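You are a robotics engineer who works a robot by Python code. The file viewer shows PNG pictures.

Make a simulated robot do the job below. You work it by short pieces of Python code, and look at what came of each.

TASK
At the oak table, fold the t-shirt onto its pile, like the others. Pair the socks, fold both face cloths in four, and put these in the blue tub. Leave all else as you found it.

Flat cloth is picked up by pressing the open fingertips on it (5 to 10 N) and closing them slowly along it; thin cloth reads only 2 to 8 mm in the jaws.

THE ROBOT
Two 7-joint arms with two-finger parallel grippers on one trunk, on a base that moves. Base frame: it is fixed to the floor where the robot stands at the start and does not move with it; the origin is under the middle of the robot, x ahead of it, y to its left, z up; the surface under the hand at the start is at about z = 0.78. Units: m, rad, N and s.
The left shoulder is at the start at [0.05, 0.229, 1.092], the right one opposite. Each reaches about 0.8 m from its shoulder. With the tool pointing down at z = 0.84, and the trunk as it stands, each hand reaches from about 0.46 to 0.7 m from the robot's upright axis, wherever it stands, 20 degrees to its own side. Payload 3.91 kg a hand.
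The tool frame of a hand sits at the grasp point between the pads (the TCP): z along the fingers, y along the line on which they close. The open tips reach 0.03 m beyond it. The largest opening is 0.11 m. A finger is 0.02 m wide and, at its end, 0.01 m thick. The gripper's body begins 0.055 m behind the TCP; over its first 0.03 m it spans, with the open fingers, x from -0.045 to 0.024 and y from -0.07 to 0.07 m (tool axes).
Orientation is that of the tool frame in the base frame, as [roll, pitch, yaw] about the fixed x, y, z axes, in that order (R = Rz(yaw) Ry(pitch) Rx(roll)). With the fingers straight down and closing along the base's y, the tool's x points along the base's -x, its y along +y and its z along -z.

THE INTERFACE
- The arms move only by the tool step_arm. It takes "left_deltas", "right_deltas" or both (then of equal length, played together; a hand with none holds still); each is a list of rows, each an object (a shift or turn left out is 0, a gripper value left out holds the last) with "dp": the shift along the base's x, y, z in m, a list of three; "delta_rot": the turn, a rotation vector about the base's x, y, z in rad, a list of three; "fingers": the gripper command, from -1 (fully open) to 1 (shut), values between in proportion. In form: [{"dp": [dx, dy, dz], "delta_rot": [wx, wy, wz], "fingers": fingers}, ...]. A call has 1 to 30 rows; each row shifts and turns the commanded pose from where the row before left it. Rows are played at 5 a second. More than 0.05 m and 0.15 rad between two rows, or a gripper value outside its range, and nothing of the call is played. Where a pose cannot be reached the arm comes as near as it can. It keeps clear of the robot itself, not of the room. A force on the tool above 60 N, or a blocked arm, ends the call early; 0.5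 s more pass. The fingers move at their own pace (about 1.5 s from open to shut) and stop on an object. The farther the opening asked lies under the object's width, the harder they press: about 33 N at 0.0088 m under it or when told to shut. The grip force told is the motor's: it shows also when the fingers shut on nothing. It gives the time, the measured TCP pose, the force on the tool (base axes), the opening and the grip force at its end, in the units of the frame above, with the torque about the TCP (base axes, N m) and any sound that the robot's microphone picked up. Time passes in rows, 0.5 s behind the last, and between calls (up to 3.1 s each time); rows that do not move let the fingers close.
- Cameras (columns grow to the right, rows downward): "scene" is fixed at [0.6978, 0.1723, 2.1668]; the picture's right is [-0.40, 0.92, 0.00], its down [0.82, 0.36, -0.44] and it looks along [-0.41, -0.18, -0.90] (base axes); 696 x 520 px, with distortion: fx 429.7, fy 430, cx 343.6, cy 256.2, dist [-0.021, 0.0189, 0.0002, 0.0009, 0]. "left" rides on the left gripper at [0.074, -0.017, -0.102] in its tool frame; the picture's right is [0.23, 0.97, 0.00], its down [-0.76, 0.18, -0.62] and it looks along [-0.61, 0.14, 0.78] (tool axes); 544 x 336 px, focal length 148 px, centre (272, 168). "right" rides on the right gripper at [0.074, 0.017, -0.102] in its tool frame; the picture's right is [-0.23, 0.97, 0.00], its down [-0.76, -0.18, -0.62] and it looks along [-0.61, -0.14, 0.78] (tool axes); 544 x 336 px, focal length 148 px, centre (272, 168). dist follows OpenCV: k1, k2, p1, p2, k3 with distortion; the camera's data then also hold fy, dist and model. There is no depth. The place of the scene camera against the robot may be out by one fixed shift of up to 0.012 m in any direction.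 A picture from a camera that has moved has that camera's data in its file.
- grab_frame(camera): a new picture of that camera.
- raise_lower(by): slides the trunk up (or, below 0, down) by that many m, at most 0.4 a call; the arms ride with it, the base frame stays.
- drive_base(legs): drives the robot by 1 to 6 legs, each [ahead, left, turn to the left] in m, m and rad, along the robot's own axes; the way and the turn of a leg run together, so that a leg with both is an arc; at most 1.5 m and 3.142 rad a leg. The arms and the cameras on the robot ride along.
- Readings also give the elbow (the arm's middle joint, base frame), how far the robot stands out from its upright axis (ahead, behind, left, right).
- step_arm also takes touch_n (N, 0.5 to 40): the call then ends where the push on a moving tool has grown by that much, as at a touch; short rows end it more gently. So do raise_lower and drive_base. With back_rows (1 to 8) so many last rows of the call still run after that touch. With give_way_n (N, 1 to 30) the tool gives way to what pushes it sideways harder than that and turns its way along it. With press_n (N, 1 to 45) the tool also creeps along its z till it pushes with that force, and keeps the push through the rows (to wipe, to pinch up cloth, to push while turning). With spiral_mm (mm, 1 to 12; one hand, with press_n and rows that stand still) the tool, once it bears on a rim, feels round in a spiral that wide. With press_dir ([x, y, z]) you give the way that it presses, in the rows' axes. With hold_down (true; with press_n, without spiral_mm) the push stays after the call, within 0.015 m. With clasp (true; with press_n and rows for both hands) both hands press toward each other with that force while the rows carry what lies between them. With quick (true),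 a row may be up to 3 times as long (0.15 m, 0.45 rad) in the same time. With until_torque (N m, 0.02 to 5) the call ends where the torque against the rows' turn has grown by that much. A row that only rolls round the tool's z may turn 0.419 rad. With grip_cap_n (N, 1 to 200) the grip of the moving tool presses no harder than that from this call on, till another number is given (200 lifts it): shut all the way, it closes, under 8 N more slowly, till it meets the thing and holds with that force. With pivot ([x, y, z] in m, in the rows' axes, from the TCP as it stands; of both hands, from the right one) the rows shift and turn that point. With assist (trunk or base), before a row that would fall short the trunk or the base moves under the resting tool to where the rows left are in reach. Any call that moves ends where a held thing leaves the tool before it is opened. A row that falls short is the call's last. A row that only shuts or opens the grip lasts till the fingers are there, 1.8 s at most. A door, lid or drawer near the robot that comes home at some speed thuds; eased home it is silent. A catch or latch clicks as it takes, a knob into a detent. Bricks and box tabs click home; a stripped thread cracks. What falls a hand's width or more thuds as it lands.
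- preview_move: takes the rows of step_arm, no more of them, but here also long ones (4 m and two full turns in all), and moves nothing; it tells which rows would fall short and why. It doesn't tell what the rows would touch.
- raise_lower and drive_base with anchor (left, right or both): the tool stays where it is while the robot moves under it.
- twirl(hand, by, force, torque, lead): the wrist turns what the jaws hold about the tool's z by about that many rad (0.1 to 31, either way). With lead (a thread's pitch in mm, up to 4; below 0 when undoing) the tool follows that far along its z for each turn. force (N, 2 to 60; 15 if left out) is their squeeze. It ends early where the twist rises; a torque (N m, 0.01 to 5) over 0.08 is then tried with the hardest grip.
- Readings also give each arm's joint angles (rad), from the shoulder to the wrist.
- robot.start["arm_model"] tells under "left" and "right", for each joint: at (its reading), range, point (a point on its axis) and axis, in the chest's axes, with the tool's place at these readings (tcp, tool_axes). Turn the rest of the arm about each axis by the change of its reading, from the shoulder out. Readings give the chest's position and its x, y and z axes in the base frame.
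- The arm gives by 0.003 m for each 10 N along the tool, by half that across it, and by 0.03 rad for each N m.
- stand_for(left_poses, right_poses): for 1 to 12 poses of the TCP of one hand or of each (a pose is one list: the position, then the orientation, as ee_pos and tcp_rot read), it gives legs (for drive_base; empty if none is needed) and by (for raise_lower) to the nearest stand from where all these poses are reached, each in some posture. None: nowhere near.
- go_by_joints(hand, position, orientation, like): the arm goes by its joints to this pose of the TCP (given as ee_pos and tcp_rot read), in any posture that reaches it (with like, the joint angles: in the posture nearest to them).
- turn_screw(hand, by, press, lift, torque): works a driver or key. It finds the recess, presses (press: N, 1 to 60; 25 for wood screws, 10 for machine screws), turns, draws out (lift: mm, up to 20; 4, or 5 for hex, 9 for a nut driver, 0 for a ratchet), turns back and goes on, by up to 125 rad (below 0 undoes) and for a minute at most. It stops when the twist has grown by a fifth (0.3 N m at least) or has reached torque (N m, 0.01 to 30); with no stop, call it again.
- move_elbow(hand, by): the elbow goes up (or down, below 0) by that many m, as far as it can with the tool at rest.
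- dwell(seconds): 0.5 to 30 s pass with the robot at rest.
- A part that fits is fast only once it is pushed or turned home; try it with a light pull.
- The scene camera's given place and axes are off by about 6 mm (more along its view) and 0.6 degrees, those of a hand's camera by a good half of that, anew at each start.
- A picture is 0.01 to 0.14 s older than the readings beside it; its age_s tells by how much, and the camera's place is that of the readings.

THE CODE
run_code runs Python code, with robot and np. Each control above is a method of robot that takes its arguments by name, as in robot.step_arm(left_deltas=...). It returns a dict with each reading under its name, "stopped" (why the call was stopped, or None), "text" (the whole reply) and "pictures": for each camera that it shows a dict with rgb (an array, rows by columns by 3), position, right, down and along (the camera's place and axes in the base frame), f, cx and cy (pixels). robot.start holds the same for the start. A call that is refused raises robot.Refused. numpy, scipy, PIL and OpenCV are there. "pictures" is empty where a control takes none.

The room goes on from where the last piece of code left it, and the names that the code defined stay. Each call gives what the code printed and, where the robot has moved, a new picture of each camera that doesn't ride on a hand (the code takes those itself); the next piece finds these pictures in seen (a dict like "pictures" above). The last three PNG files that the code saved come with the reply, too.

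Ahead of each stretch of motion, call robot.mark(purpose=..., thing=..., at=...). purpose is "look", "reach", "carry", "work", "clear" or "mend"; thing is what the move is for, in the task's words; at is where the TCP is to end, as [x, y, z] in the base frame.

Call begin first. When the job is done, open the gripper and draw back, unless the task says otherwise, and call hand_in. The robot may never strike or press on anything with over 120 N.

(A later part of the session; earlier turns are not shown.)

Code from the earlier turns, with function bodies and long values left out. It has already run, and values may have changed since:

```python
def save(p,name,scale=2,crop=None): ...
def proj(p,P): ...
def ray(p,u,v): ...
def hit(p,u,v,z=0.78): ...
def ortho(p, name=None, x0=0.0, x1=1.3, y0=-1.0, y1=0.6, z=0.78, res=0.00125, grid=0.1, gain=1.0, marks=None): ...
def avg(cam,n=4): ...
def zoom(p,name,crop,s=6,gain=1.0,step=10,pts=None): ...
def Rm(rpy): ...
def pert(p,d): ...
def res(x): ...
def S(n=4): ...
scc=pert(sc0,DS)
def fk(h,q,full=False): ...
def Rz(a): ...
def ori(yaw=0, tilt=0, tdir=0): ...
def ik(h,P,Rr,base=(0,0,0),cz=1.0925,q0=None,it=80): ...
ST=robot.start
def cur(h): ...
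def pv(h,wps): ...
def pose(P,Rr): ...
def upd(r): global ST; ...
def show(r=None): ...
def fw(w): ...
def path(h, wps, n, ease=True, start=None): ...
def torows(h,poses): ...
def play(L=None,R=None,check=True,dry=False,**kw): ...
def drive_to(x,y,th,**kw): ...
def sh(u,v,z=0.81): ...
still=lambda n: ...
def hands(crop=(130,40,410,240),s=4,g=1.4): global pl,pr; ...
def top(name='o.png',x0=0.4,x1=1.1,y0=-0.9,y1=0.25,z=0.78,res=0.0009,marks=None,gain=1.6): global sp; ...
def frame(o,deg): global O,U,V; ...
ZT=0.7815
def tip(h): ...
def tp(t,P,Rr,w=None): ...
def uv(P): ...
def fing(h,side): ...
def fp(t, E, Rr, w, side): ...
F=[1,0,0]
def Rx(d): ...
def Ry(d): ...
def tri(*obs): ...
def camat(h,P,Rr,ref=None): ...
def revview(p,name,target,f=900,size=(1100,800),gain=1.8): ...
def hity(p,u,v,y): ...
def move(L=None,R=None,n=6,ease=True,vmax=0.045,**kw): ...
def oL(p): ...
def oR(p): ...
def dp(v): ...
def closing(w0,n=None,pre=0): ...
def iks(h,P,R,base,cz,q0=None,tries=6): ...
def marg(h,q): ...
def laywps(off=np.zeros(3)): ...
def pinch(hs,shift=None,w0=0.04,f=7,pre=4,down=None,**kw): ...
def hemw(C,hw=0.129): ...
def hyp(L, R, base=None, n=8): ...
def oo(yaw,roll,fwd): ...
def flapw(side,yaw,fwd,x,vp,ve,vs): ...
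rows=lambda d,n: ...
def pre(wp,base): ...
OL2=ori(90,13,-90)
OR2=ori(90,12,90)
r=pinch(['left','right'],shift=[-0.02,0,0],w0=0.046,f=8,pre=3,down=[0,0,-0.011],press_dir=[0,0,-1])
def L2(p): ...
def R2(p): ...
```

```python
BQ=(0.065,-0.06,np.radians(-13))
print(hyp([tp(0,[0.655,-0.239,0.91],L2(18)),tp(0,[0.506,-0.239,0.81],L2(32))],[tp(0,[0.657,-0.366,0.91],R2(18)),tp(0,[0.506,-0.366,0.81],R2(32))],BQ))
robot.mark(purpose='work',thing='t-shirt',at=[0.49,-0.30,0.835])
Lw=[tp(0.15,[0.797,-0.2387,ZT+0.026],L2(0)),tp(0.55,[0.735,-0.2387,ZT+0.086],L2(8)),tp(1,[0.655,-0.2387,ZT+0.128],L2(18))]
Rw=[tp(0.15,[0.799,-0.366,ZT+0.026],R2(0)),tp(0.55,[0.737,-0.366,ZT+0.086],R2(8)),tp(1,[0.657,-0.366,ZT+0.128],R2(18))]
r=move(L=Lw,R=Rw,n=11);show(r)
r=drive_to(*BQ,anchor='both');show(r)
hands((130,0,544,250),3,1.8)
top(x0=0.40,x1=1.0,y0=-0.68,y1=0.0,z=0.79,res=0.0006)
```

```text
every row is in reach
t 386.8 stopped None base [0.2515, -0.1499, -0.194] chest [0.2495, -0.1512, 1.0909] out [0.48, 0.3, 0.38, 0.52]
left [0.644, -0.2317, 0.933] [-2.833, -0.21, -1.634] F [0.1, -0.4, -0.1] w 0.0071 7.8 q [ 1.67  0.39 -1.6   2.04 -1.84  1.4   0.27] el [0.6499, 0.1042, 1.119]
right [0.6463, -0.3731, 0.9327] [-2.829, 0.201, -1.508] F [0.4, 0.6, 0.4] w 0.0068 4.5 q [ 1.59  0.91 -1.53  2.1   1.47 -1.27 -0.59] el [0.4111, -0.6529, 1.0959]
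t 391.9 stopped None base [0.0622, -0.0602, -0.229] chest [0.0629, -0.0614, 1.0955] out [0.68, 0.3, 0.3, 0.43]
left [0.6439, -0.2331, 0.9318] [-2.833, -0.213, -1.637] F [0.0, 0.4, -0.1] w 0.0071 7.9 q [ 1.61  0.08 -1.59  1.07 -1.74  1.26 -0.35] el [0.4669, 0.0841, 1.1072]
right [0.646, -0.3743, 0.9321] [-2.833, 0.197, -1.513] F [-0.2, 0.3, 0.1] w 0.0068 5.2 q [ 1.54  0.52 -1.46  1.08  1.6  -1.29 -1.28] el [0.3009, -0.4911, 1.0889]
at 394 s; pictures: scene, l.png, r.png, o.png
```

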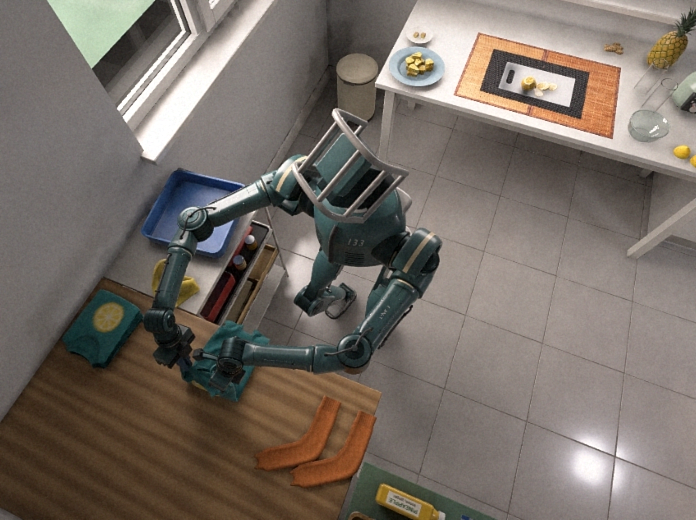

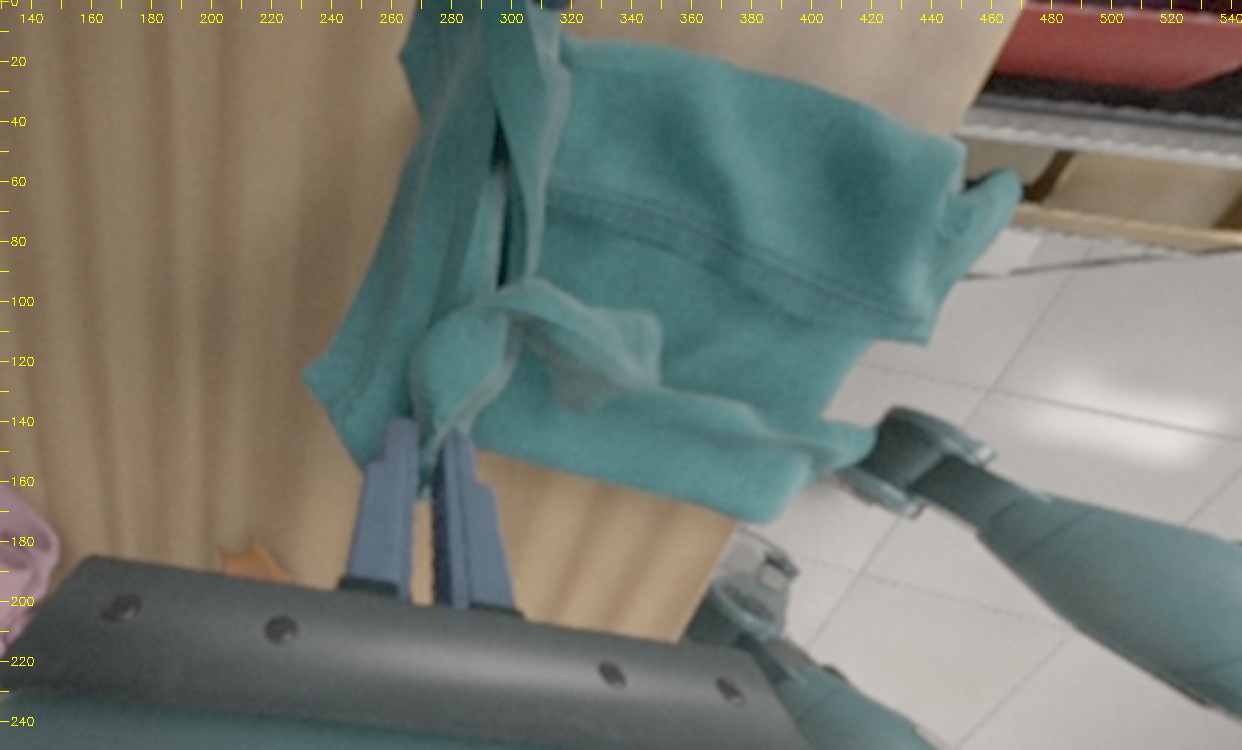

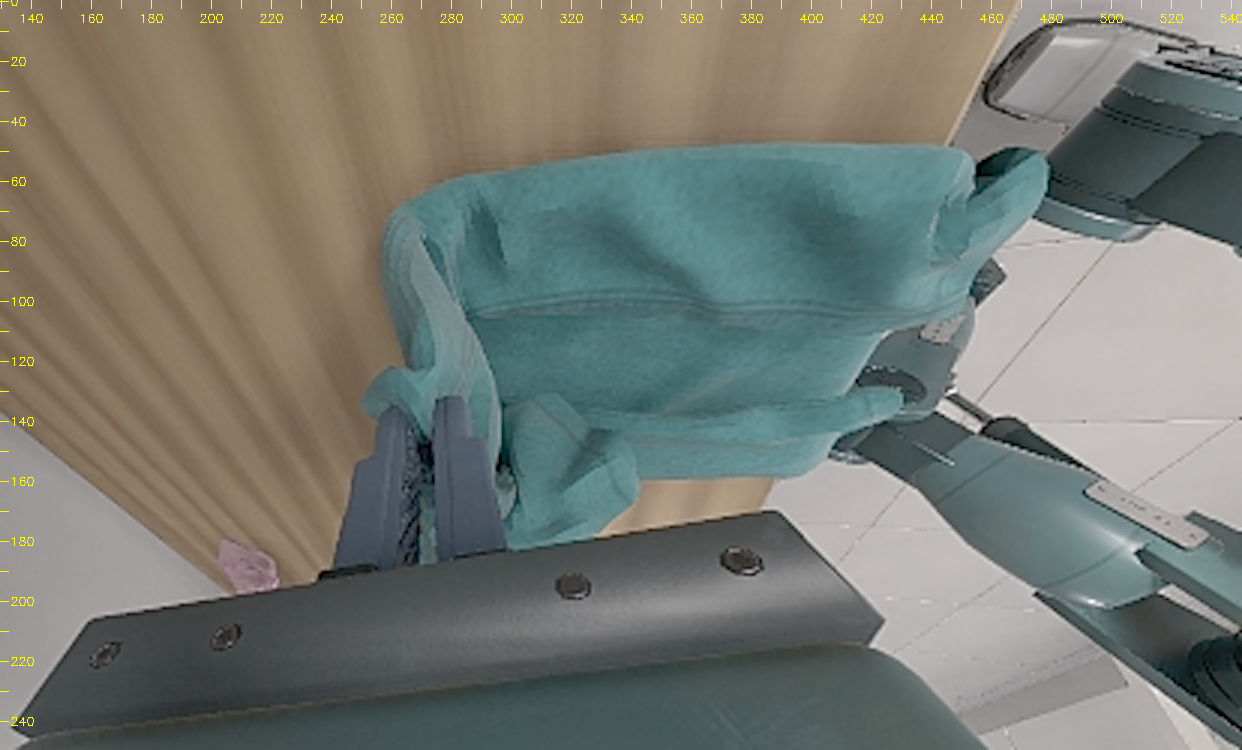

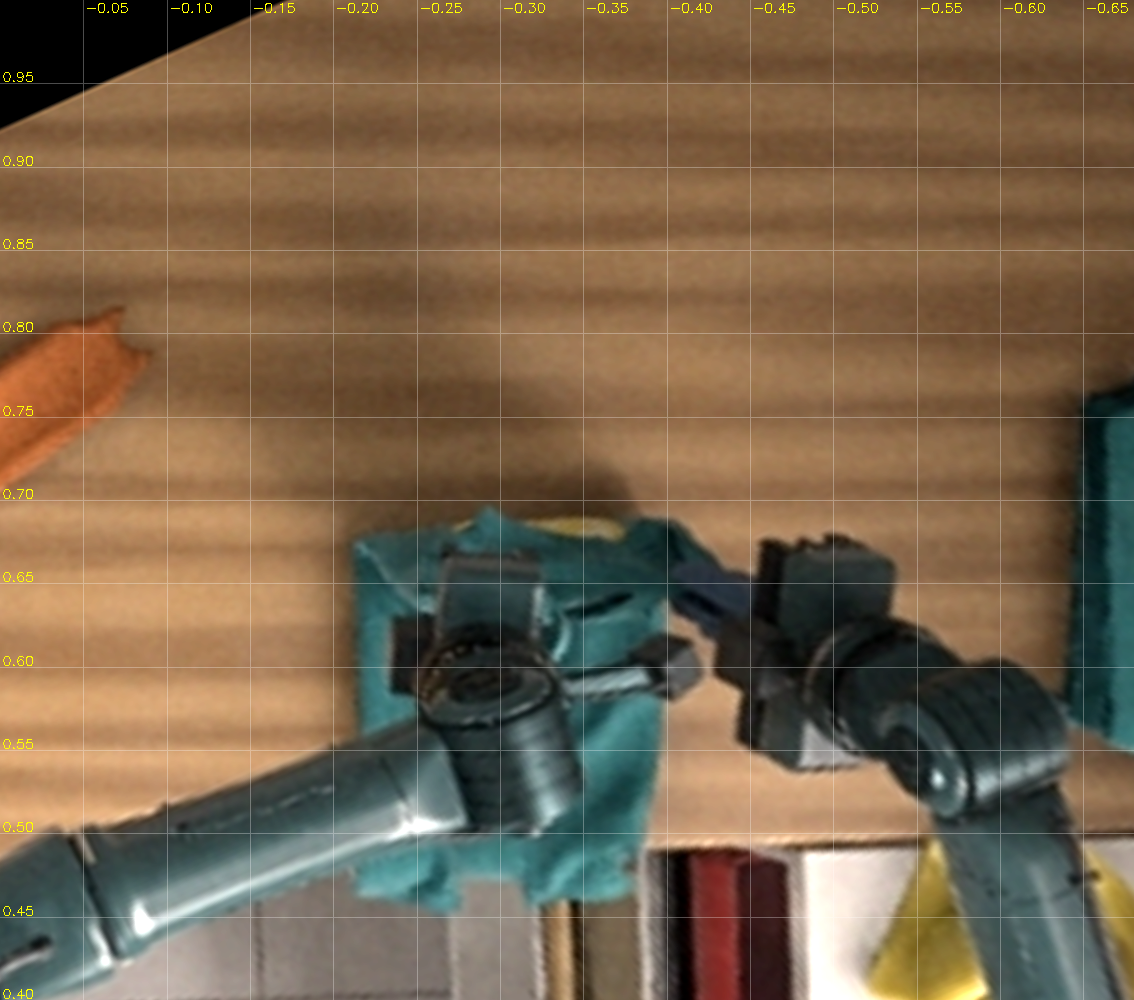

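```python
Lw=[tp(0.45,[0.585,-0.2387,ZT+0.096],L2(25)),tp(1,[0.508,-0.2385,ZT+0.030],L2(33))]
Rw=[tp(0.45,[0.587,-0.366,ZT+0.096],R2(25)),tp(1,[0.510,-0.366,ZT+0.032],R2(33))]
r=move(L=Lw,R=Rw,n=11);show(r)
hands((60,0,480,220),3,1.8)
top(x0=0.38,x1=0.80,y0=-0.55,y1=-0.05,z=0.80,res=0.0005)
```

```text
t 397.1 stopped None base [0.0621, -0.0601, -0.229] chest [0.063, -0.0611, 1.0949] out [0.52, 0.3, 0.3, 0.55]
left [0.4914, -0.232, 0.8365] [-2.557, -0.189, -1.693] F [0.7, 0.0, 0.2] w 0.007 8.0 q [ 1.52  0.09 -1.84  1.75 -2.31  1.32  0.44] el [0.467, 0.0899, 1.0719]
right [0.4937, -0.3721, 0.8382] [-2.56, 0.178, -1.457] F [0.1, 0.3, 0.4] w 0.0068 4.1 q [ 1.28  1.07 -1.56  1.98  1.1  -0.84 -0.82] el [0.155, -0.587, 1.0471]
at 397 s; pictures: scene, l.png, r.png, o.png
```

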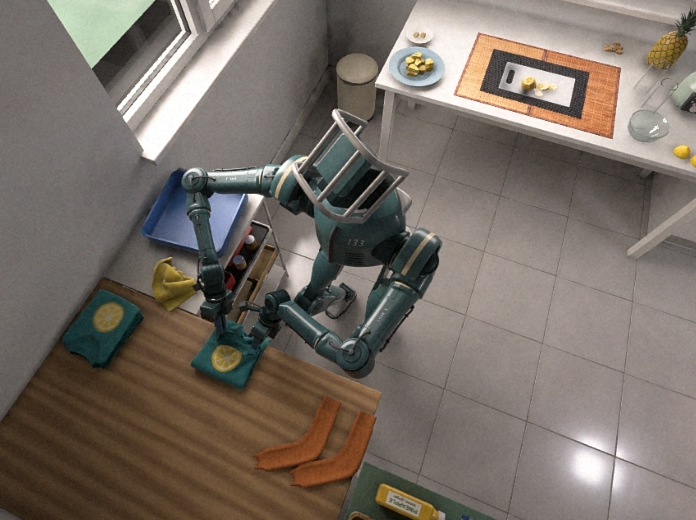

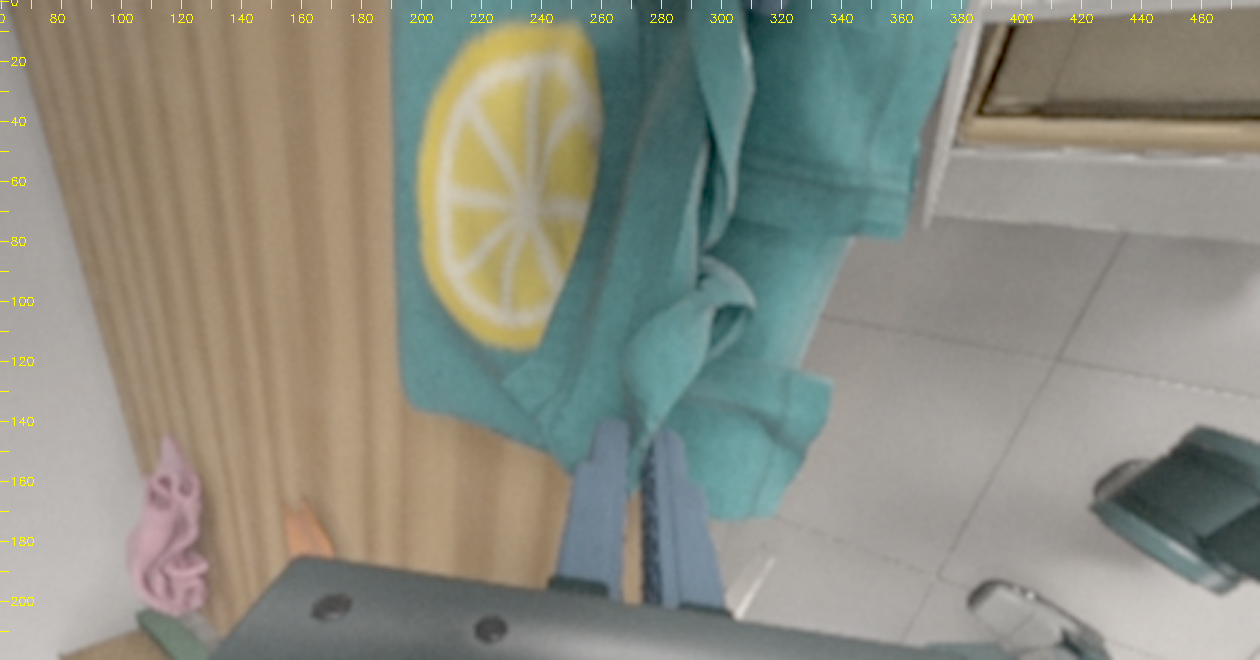

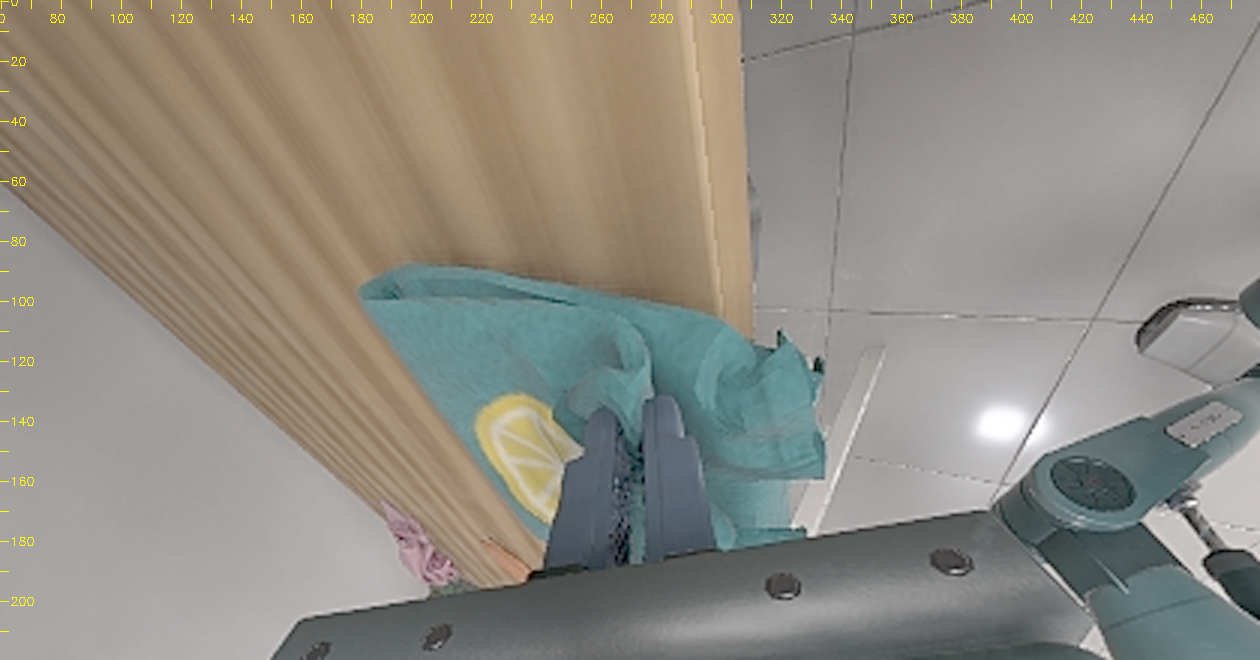

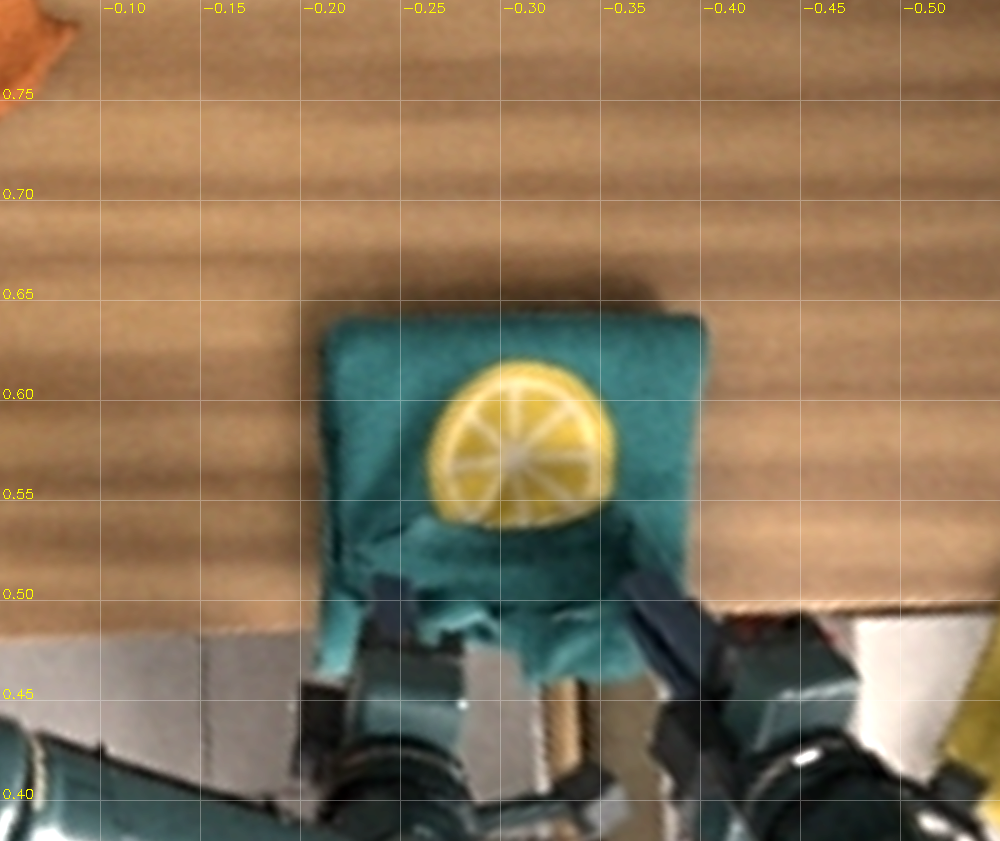

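```python
pL,rL=cur('left');pR,rR=cur('right');w=0.056
Lw=[(0.24,pL+[-0.008,0,0.016],None,w),fp(0.38,[0.534,-0.242,0.826],L2(16),w,F),fp(0.53,[0.510,-0.242,0.815],L2(-2),w,F),fp(0.68,[0.478,-0.242,0.807],L2(-13),w,F),fp(0.85,[0.440,-0.242,0.803],L2(-16),w,F),fp(1,[0.44,-0.235,0.855],L2(-8),w,F)]
Rw=[(0.24,pR+[-0.008,0,0.016],None,w),fp(0.38,[0.536,-0.362,0.828],R2(16),w,F),fp(0.53,[0.512,-0.362,0.817],R2(-2),w,F),fp(0.68,[0.480,-0.362,0.810],R2(-13),w,F),fp(0.85,[0.442,-0.362,0.805],R2(-16),w,F),fp(1,[0.435,-0.365,0.85],R2(-6),w,F)]
r=move(L=Lw,R=Rw,n=24,ease=False);show(r)
hands((20,0,400,220),3.2,1.8)
top(x0=0.38,x1=0.80,y0=-0.55,y1=-0.05,z=0.80,res=0.0005)
```

```text
t 402.7 stopped None base [0.0621, -0.0601, -0.229] chest [0.0629, -0.0612, 1.0961] out [0.49, 0.3, 0.31, 0.54]
left [0.4175, -0.2278, 0.8877] [3.002, -0.227, -1.537] F [-0.5, 0.4, -0.3] w 0.0564 0.2 q [ 1.48  0.18 -1.55  1.68 -1.56  1.34  0.17] el [0.471, 0.115, 1.069]
right [0.4103, -0.3716, 0.8816] [3.044, 0.21, -1.594] F [-0.3, -0.2, 0.4] w 0.0559 0.0 q [ 1.46  1.   -1.52  1.9   1.72 -1.49 -0.9 ] el [0.1802, -0.581, 1.0762]
at 403 s; pictures: scene, l.png, r.png, o.png
```

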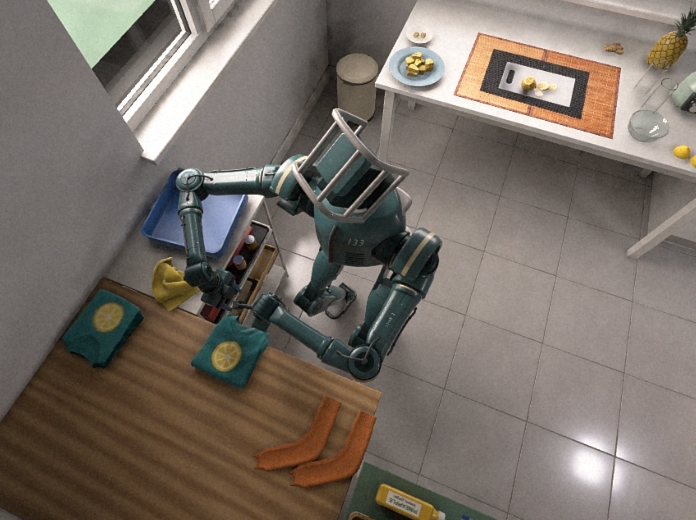

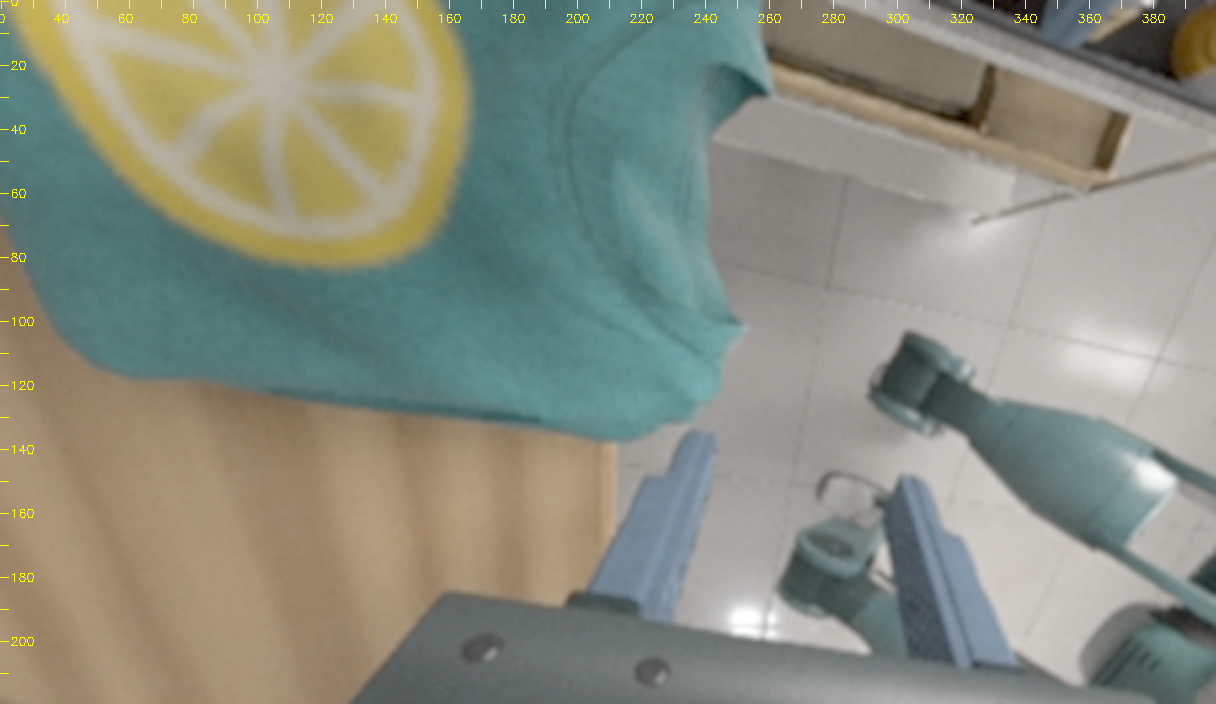

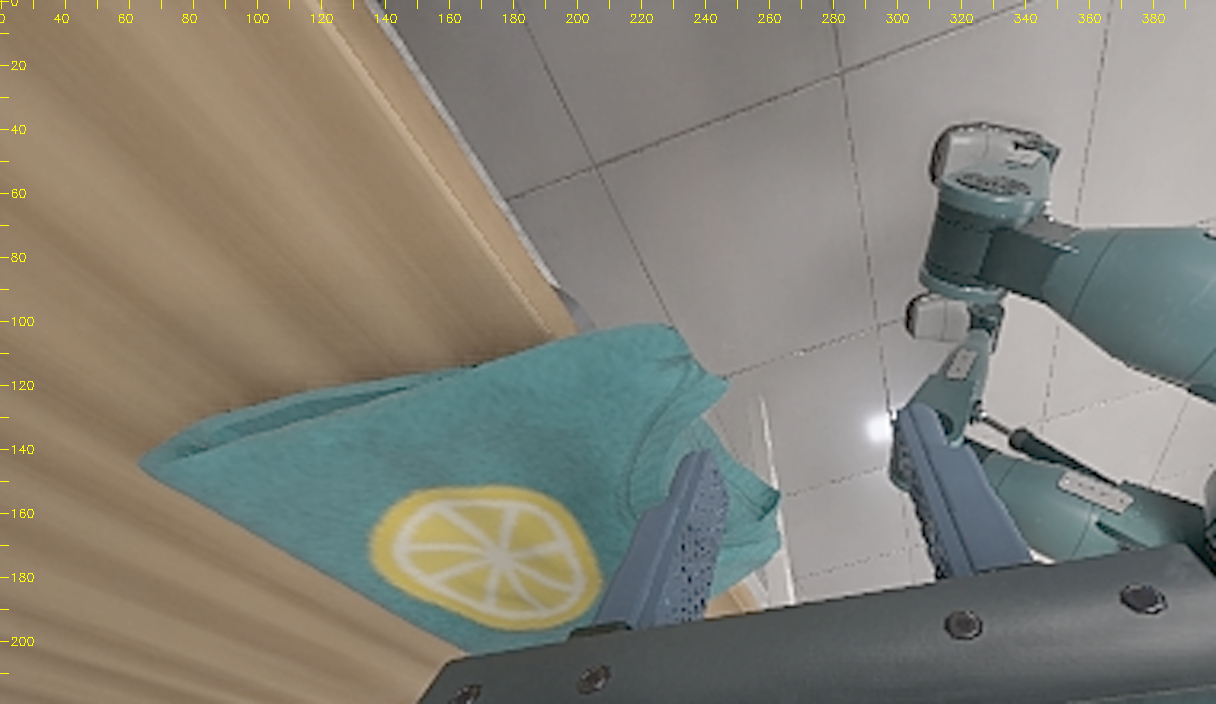

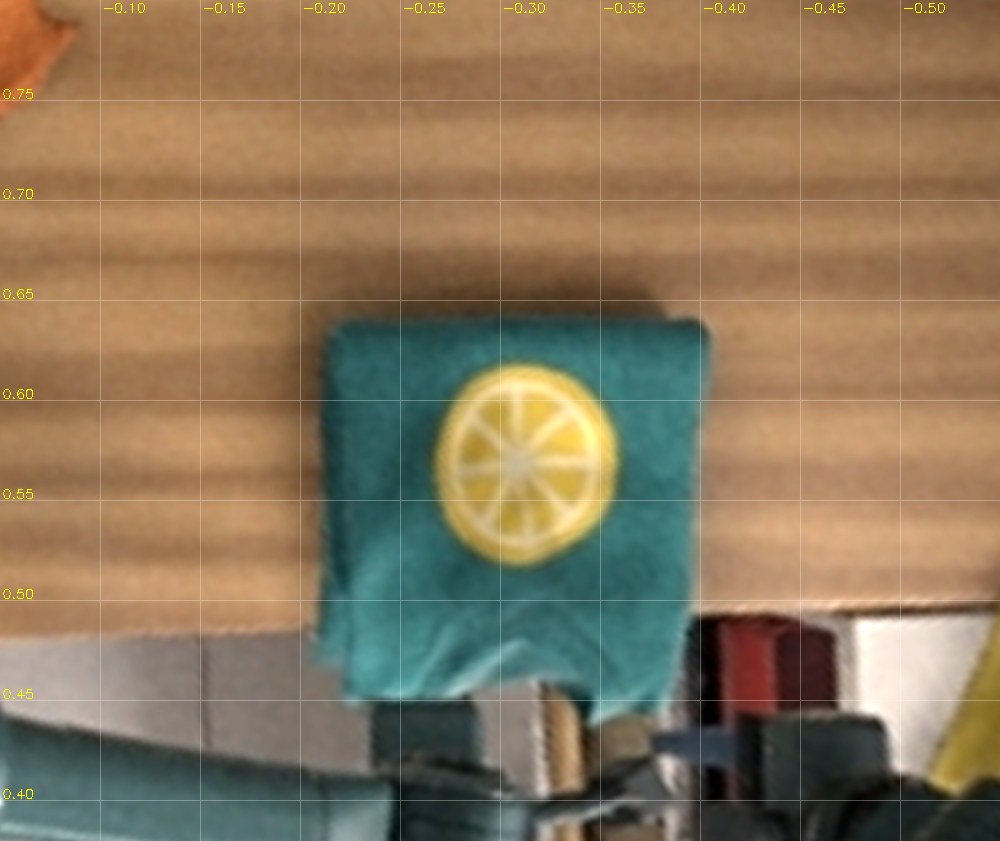

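```python
B=tuple(ST['robot x, y, heading'])
for cz in (1.096,1.17,1.22):
    q=np.array(ST['right_joint angles'])
    for T_,Rr in (([0.42,-0.34,0.85],ori(90,30,0)),([0.42,-0.31,0.81],ori(90,60,0)),([0.43,-0.305,0.79],ori(90,82,0)),([0.48,-0.305,0.785],ori(90,82,0))):
        e,q,el=ik('right',np.array(T_)-0.03*Rr[:,2],Rr,B,cz,q);print(cz,T_,round(e,4),q.round(2),el.round(3))
    e,q,el=ik('left',np.array([0.57,-0.30,0.83]),ori(90,14,-90),B,cz,np.array(ST['left_joint angles']));print(' left',round(e,4),q.round(2))
```

```text
1.096 [0.42, -0.34, 0.85] 0.0001 [ 1.39  1.11 -1.61  2.39  0.89 -1.26 -0.42] [ 0.147 -0.591  1.068]
1.096 [0.42, -0.31, 0.81] 0.0001 [ 0.96  1.08 -1.78  2.45 -0.29 -1.19  0.04] [ 0.127 -0.582  0.999]
1.096 [0.43, -0.305, 0.79] 0.0001 [ 0.73  0.97 -1.83  2.19 -1.   -1.25  0.37] [ 0.123 -0.561  0.951]
1.096 [0.48, -0.305, 0.785] 0.0001 [ 0.8   0.89 -1.78  2.07 -0.9  -1.17  0.38] [ 0.15  -0.551  0.947]
 left 0.0001 [ 1.41 -0.17 -1.58  0.77 -1.6   1.25 -0.42]
1.17 [0.42, -0.34, 0.85] 0.0001 [ 1.21  1.07 -1.69  2.3   0.65 -1.14 -0.36] [ 0.15  -0.585  1.109]
1.17 [0.42, -0.31, 0.81] 0.0001 [ 0.78  1.   -1.77  2.24 -0.5  -1.11  0.15] [ 0.125 -0.567  1.036]
1.17 [0.43, -0.305, 0.79] 0.0001 [ 0.58  0.86 -1.78  1.92 -1.13 -1.21  0.51] [ 0.12  -0.538  0.987]
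1.17 [0.48, -0.305, 0.785] 0.0001 [ 0.65  0.79 -1.74  1.81 -1.06 -1.12  0.53] [ 0.146 -0.526  0.982]
 left 0.0002 [ 1.28 -0.24 -1.61  0.59 -1.63  1.14 -0.52]
1.22 [0.42, -0.34, 0.85] 0.0001 [ 1.1   1.03 -1.73  2.2   0.5  -1.06 -0.32] [ 0.153 -0.578  1.136]
1.22 [0.42, -0.31, 0.81] 0.0001 [ 0.66  0.94 -1.74  2.07 -0.61 -1.05  0.22] [ 0.121 -0.553  1.06 ]
1.22 [0.43, -0.305, 0.79] 0.0001 [ 0.49  0.78 -1.73  1.72 -1.23 -1.18  0.62] [ 0.116 -0.517  1.011]
1.22 [0.48, -0.305, 0.785] 0.0002 [ 0.55  0.7  -1.7   1.61 -1.17 -1.09  0.64] [ 0.142 -0.504  1.006]
 left 0.001 [ 1.18 -0.37 -1.6   0.3  -1.63  1.06 -0.7 ]
at 403 s; pictures: none, as the robot has not moved
```

```python
robot.mark(purpose='reach',thing='t-shirt',at=[0.40,-0.305,0.80])
r=upd(robot.raise_lower(by=0.05));show(r)
OLp=ori(90,22,-90)
r=move(L=[tp(0.5,[0.50,-0.25,0.90],ori(90,20,-90),0.03),tp(1,[0.565,-0.295,0.86],OLp,0.02)],R=[tp(0.5,[0.40,-0.345,0.86],ori(90,35,0),0.06),tp(1,[0.415,-0.305,0.795],ori(90,72,0),0.07)],n=12);show(r)
pr=avg('right',6);zoom(pr,'r.png',(170,40,400,200),5,1.8)
pl=avg('left',3);zoom(pl,'l.png',(130,20,480,220),3.5,1.8)
```

```text
t 404.5 stopped None base [0.0622, -0.0601, -0.229] chest [0.063, -0.0613, 1.1431] out [0.49, 0.3, 0.31, 0.54]
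left [0.4173, -0.2279, 0.9369] [3.0, -0.227, -1.537] F [-0.2, 0.4, 0.0] w 0.0564 0.1 q [ 1.49  0.18 -1.55  1.68 -1.55  1.34  0.17] el [0.4712, 0.115, 1.1181]
right [0.4102, -0.3713, 0.9308] [3.041, 0.21, -1.594] F [-0.1, -0.5, 0.1] w 0.0559 0.0 q [ 1.49  1.   -1.56  1.9   1.74 -1.48 -0.9 ] el [0.1811, -0.5808, 1.128]
t 407.7 stopped None base [0.0621, -0.0601, -0.229] chest [0.0629, -0.0612, 1.1447] out [0.59, 0.3, 0.3, 0.54]
left [0.5643, -0.2839, 0.8886] [3.142, -0.384, -1.576] F [-0.3, 0.6, -0.1] w 0.0202 0.1 q [ 1.39  0.02 -1.54  1.06 -1.62  1.14 -0.34] el [0.4571, 0.0671, 1.088]
right [0.3865, -0.3046, 0.8054] [-1.883, 0.0, -1.572] F [-0.2, -0.3, 0.4] w 0.0699 0.1 q [ 0.7   0.97 -1.83  2.18 -0.85 -1.2   0.31] el [0.1199, -0.5611, 0.995]
at 408 s; pictures: scene, r.png, l.png
```

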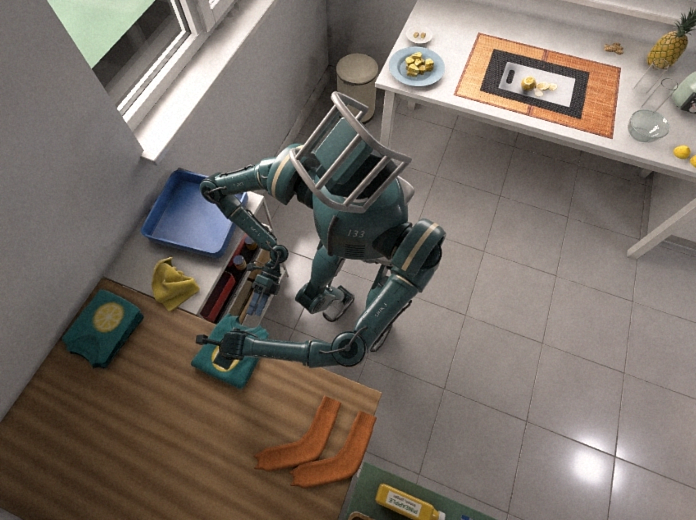

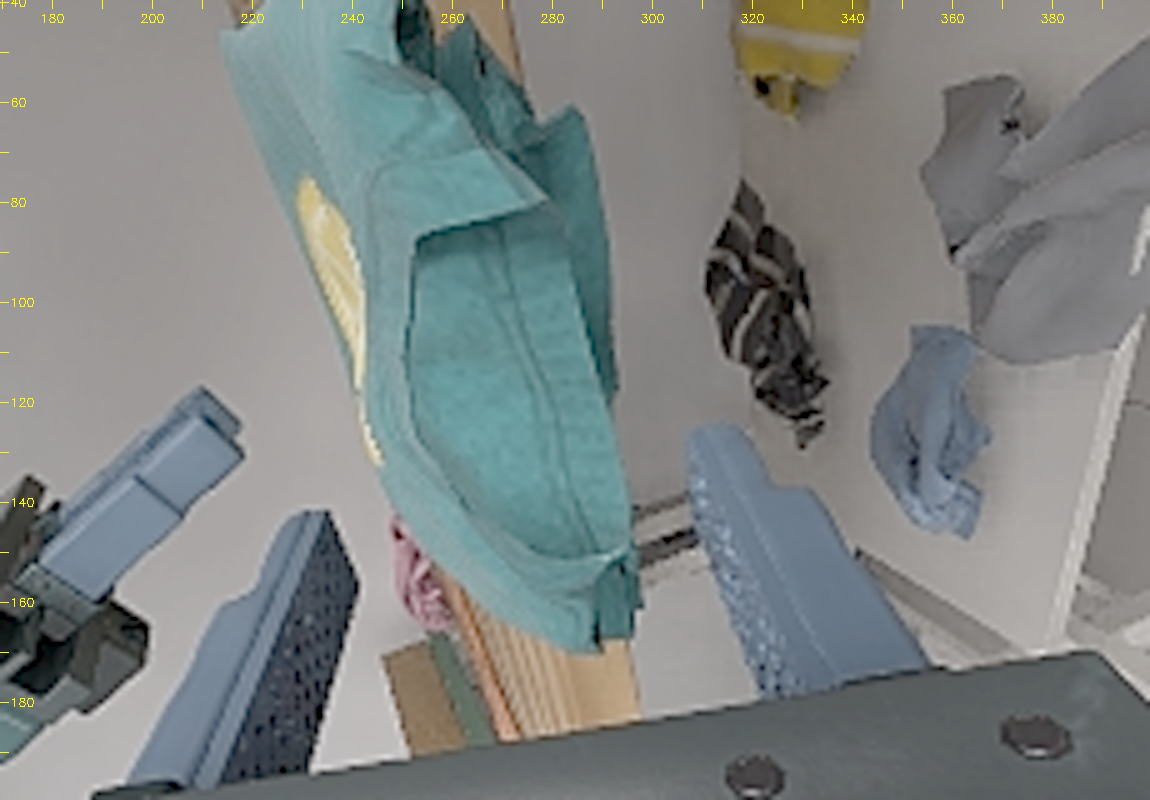

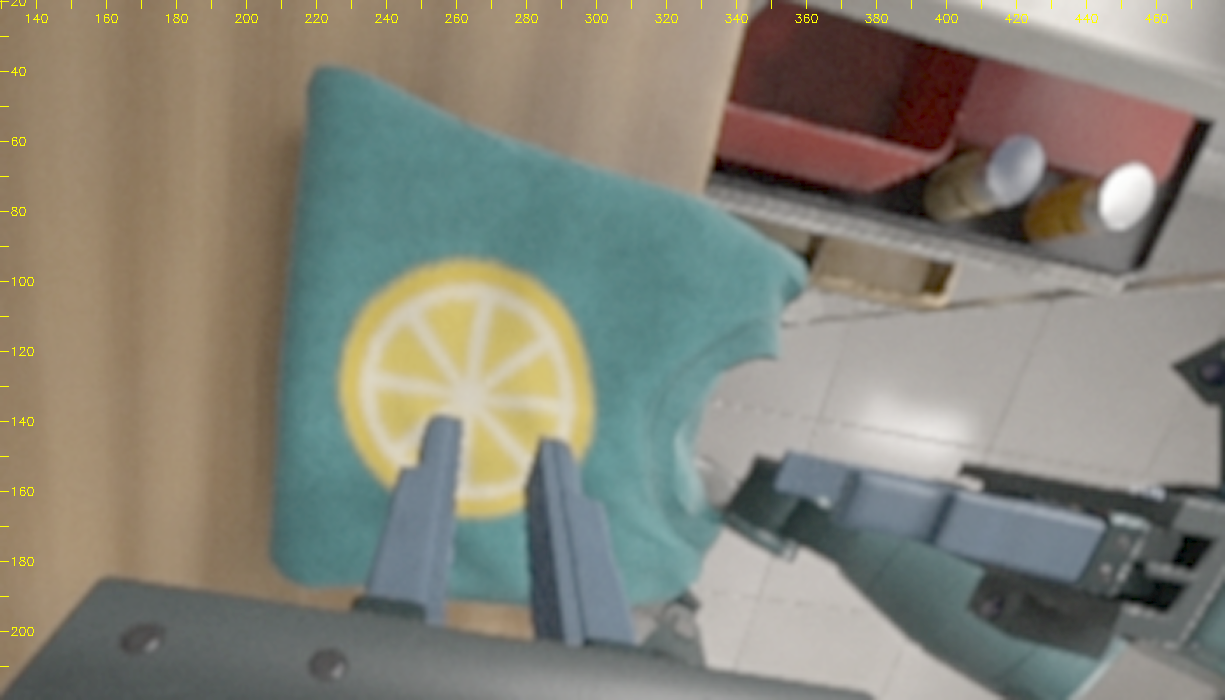

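```python
Dn=[0,0,-1]
r=move(L=[tp(1,[0.548,-0.303,0.803],OLp,0.02)],n=4)
r=upd(robot.step_arm(left_deltas=[{'dp':[0,0,-0.004]},{'dp':[0,0,-0.004]}]+still(3)+rows([0.034,0,0],5),press_n=4,press_dir=Dn));show(r);print(tip('left'))
RG=ori(90,84,0)
r=move(R=[fp(0.6,[0.45,-0.305,0.760],RG,0.052,Dn),fp(1,[0.468,-0.305,0.764],RG,0.052,Dn)],n=6);show(r)
pr=avg('right',6);zoom(pr,'r.png',(170,40,400,200),5,1.8)
pl=avg('left',3);zoom(pl,'l.png',(130,20,480,220),3.5,1.8)
top(x0=0.38,x1=0.80,y0=-0.55,y1=-0.05,z=0.80,res=0.0005)
```

```text
t 411.4 stopped None base [0.0621, -0.0601, -0.229] chest [0.0625, -0.061, 1.1447] out [0.61, 0.3, 0.3, 0.54]
left [0.5813, -0.2918, 0.8218] [3.14, -0.384, -1.568] F [-2.0, 0.3, 4.3] w 0.0202 0.0 q [ 1.27 -0.09 -1.56  0.79 -1.63  1.05 -0.5 ] el [0.4391, 0.038, 1.0549]
right [0.3863, -0.3047, 0.8056] [-1.885, -0.002, -1.572] F [0.0, -0.1, 0.5] w 0.0699 0.0 q [ 0.7   0.97 -1.83  2.18 -0.85 -1.2   0.31] el [0.1199, -0.5611, 0.995]
[ 0.58128365 -0.30303904  0.79398483]
t 413.4 stopped None base [0.0621, -0.0601, -0.229] chest [0.0626, -0.0611, 1.1462] out [0.61, 0.3, 0.3, 0.51]
left [0.5813, -0.2918, 0.8218] [3.142, -0.384, -1.568] F [-1.7, 0.4, 4.3] w 0.0202 0.0 q [ 1.27 -0.09 -1.56  0.79 -1.63  1.05 -0.5 ] el [0.4381, 0.0372, 1.0562]
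right [0.4409, -0.3049, 0.7924] [-1.676, 0.002, -1.573] F [-0.4, -0.2, 0.5] w 0.0525 0.0 q [ 0.7   0.83 -1.79  1.91 -1.06 -1.19  0.5 ] el [0.1472, -0.5369, 0.971]
at 413 s; pictures: scene, r.png, l.png, o.png
```

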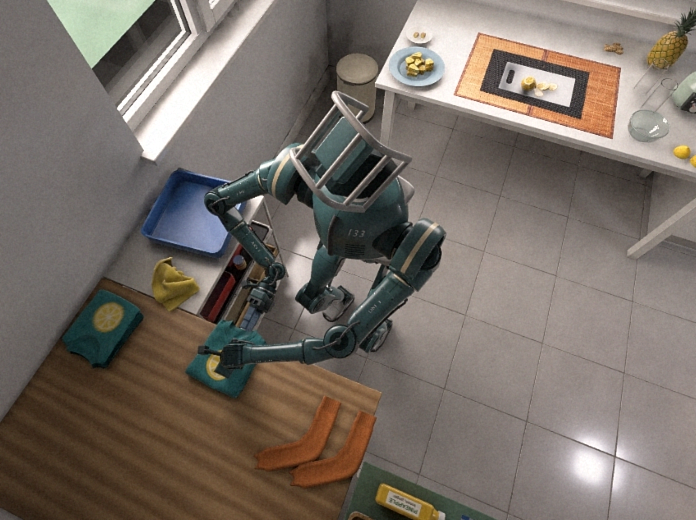

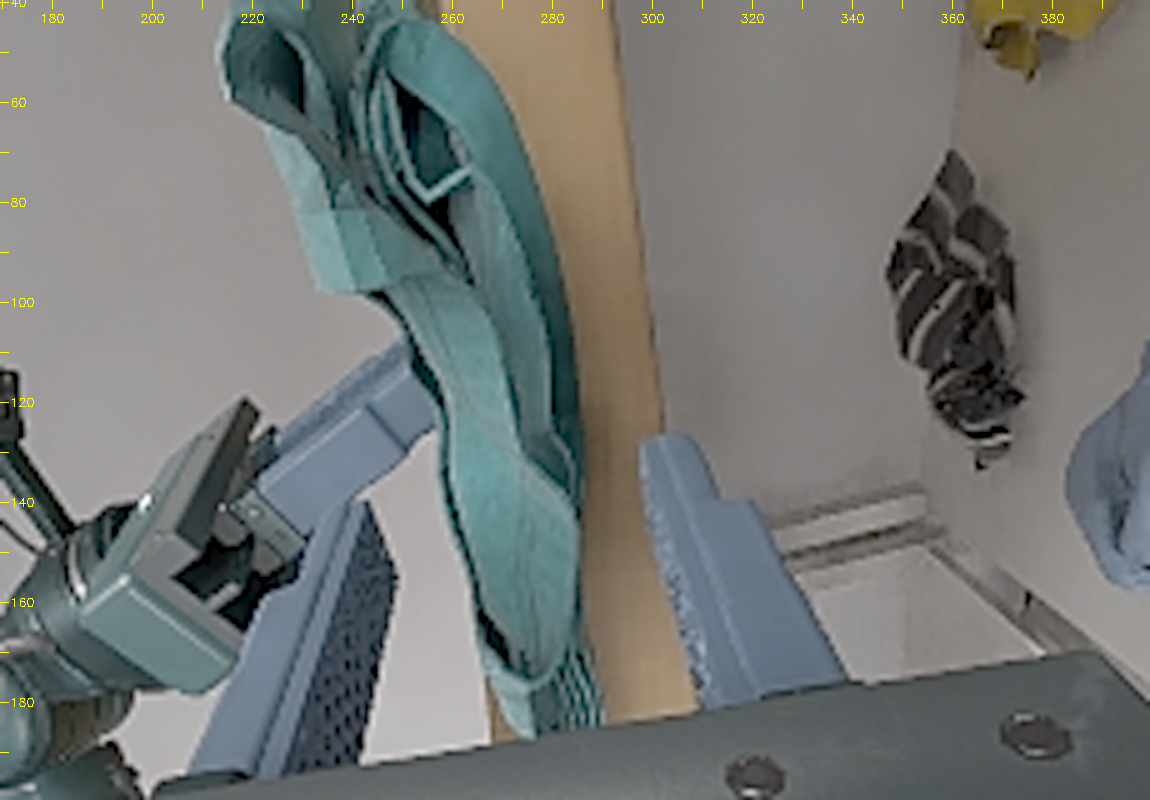

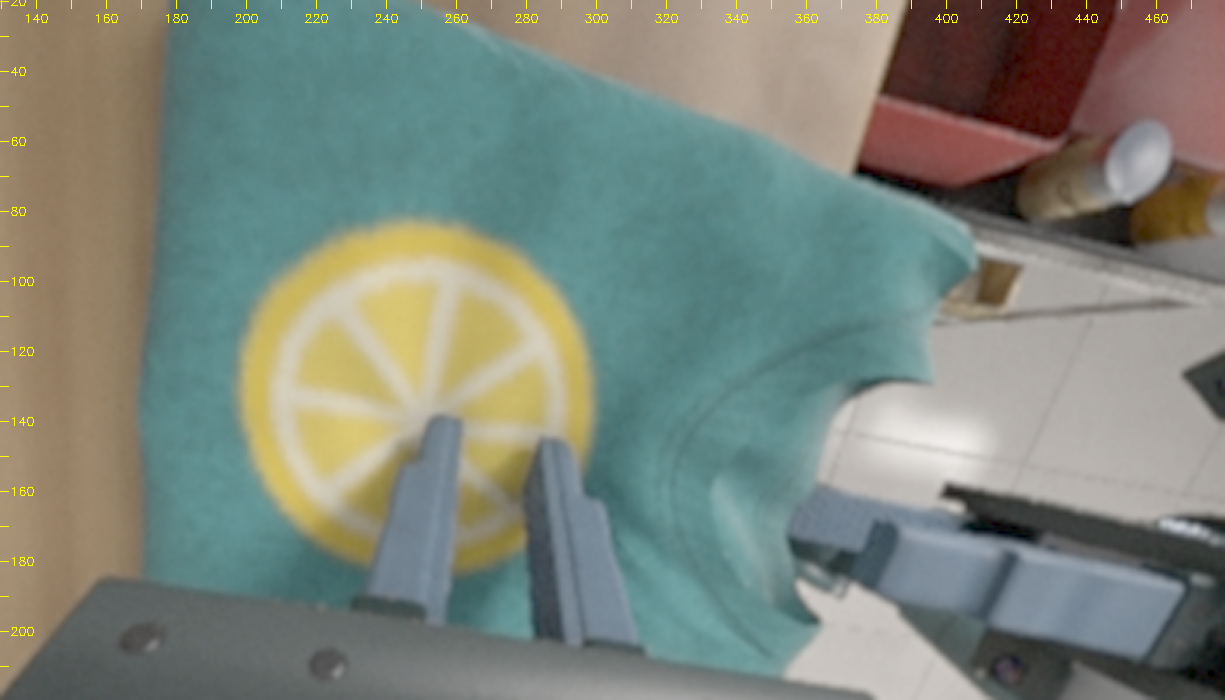

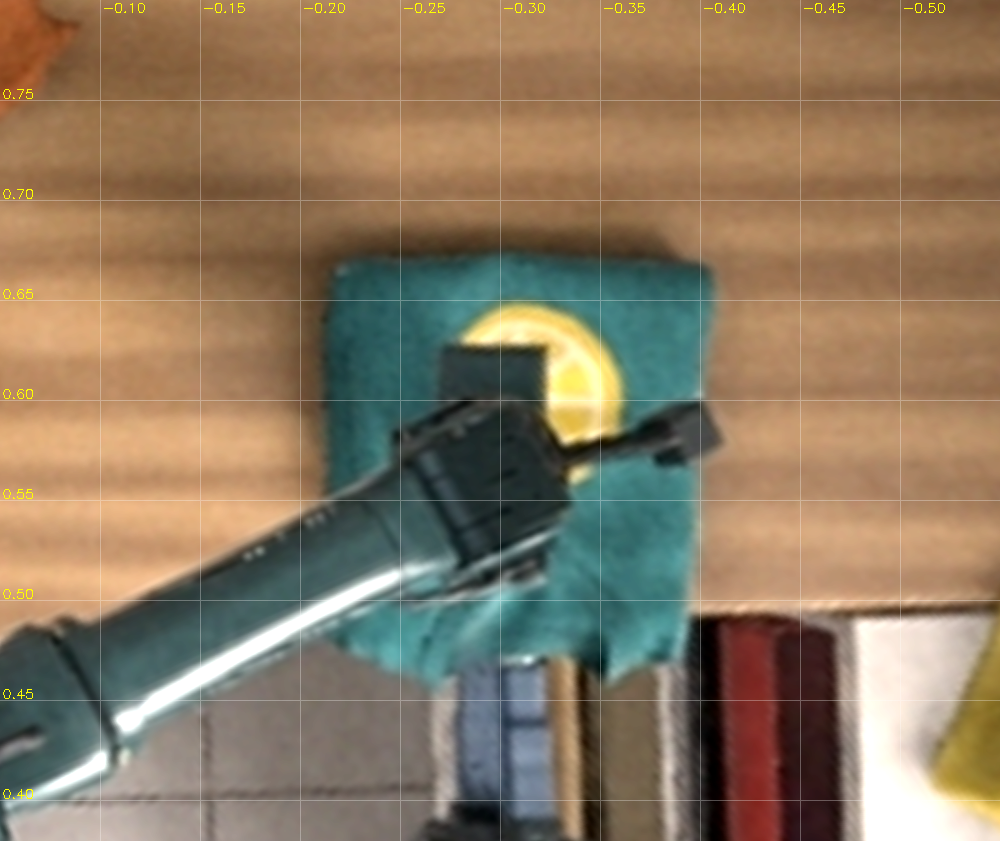

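```python
r=upd(robot.step_arm(right_deltas=rows([0.02,0,0],5),touch_n=1.5));show(r);E=fing('right',Dn);print(E)
xe=min(E[0]-0.003,0.482)
r=move(R=[fp(0.3,[xe,-0.305,0.765],RG,0.052,Dn),fp(1,[xe,-0.305,0.7785],RG,0.052,Dn)],n=4)
r=upd(robot.step_arm(left_deltas=still(1)+rows([-0.036,0,0],6),press_n=4,press_dir=Dn));show(r)
pr=avg('right',6);zoom(pr,'r.png',(170,40,400,200),5,1.8)
pl=avg('left',3);zoom(pl,'l.png',(130,20,480,220),3.5,1.8)
```

```text
t 415.2 stopped stopped in row 5 (right hand): the force on the tool changed by as much as was asked; the commanded pose now lies on the row's line, as far along as the tool got base [0.0621, -0.0601, -0.229] chest [0.0628, -0.0611, 1.1461] out [0.61, 0.3, 0.3, 0.5]
left [0.581, -0.2919, 0.823] [-3.14, -0.384, -1.567] F [-0.7, 0.2, 2.2] w 0.0202 0.0 q [ 1.27 -0.09 -1.56  0.8  -1.63  1.05 -0.49] el [0.439, 0.038, 1.0571]
right [0.4603, -0.3051, 0.793] [-1.677, 0.004, -1.571] F [-1.3, 0.6, 0.5] w 0.0525 0.0 q [ 0.72  0.8  -1.77  1.87 -1.02 -1.15  0.5 ] el [0.1551, -0.533, 0.9709]
[ 0.48734839 -0.30498838  0.76371801]
t 418.4 stopped None base [0.0621, -0.0601, -0.229] chest [0.0628, -0.0611, 1.1462] out [0.58, 0.3, 0.3, 0.51]
left [0.5469, -0.2914, 0.822] [-3.136, -0.386, -1.567] F [1.6, 0.2, 4.1] w 0.0202 0.0 q [ 1.28 -0.02 -1.6   1.01 -1.7   1.02 -0.32] el [0.4459, 0.0569, 1.0549]
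right [0.4553, -0.3051, 0.8068] [-1.672, -0.005, -1.573] F [-0.5, 0.0, 0.3] w 0.0525 0.1 q [ 0.72  0.83 -1.76  1.93 -1.01 -1.16  0.46] el [0.1513, -0.5389, 0.9758]
at 420 s; pictures: scene, r.png, l.png
```

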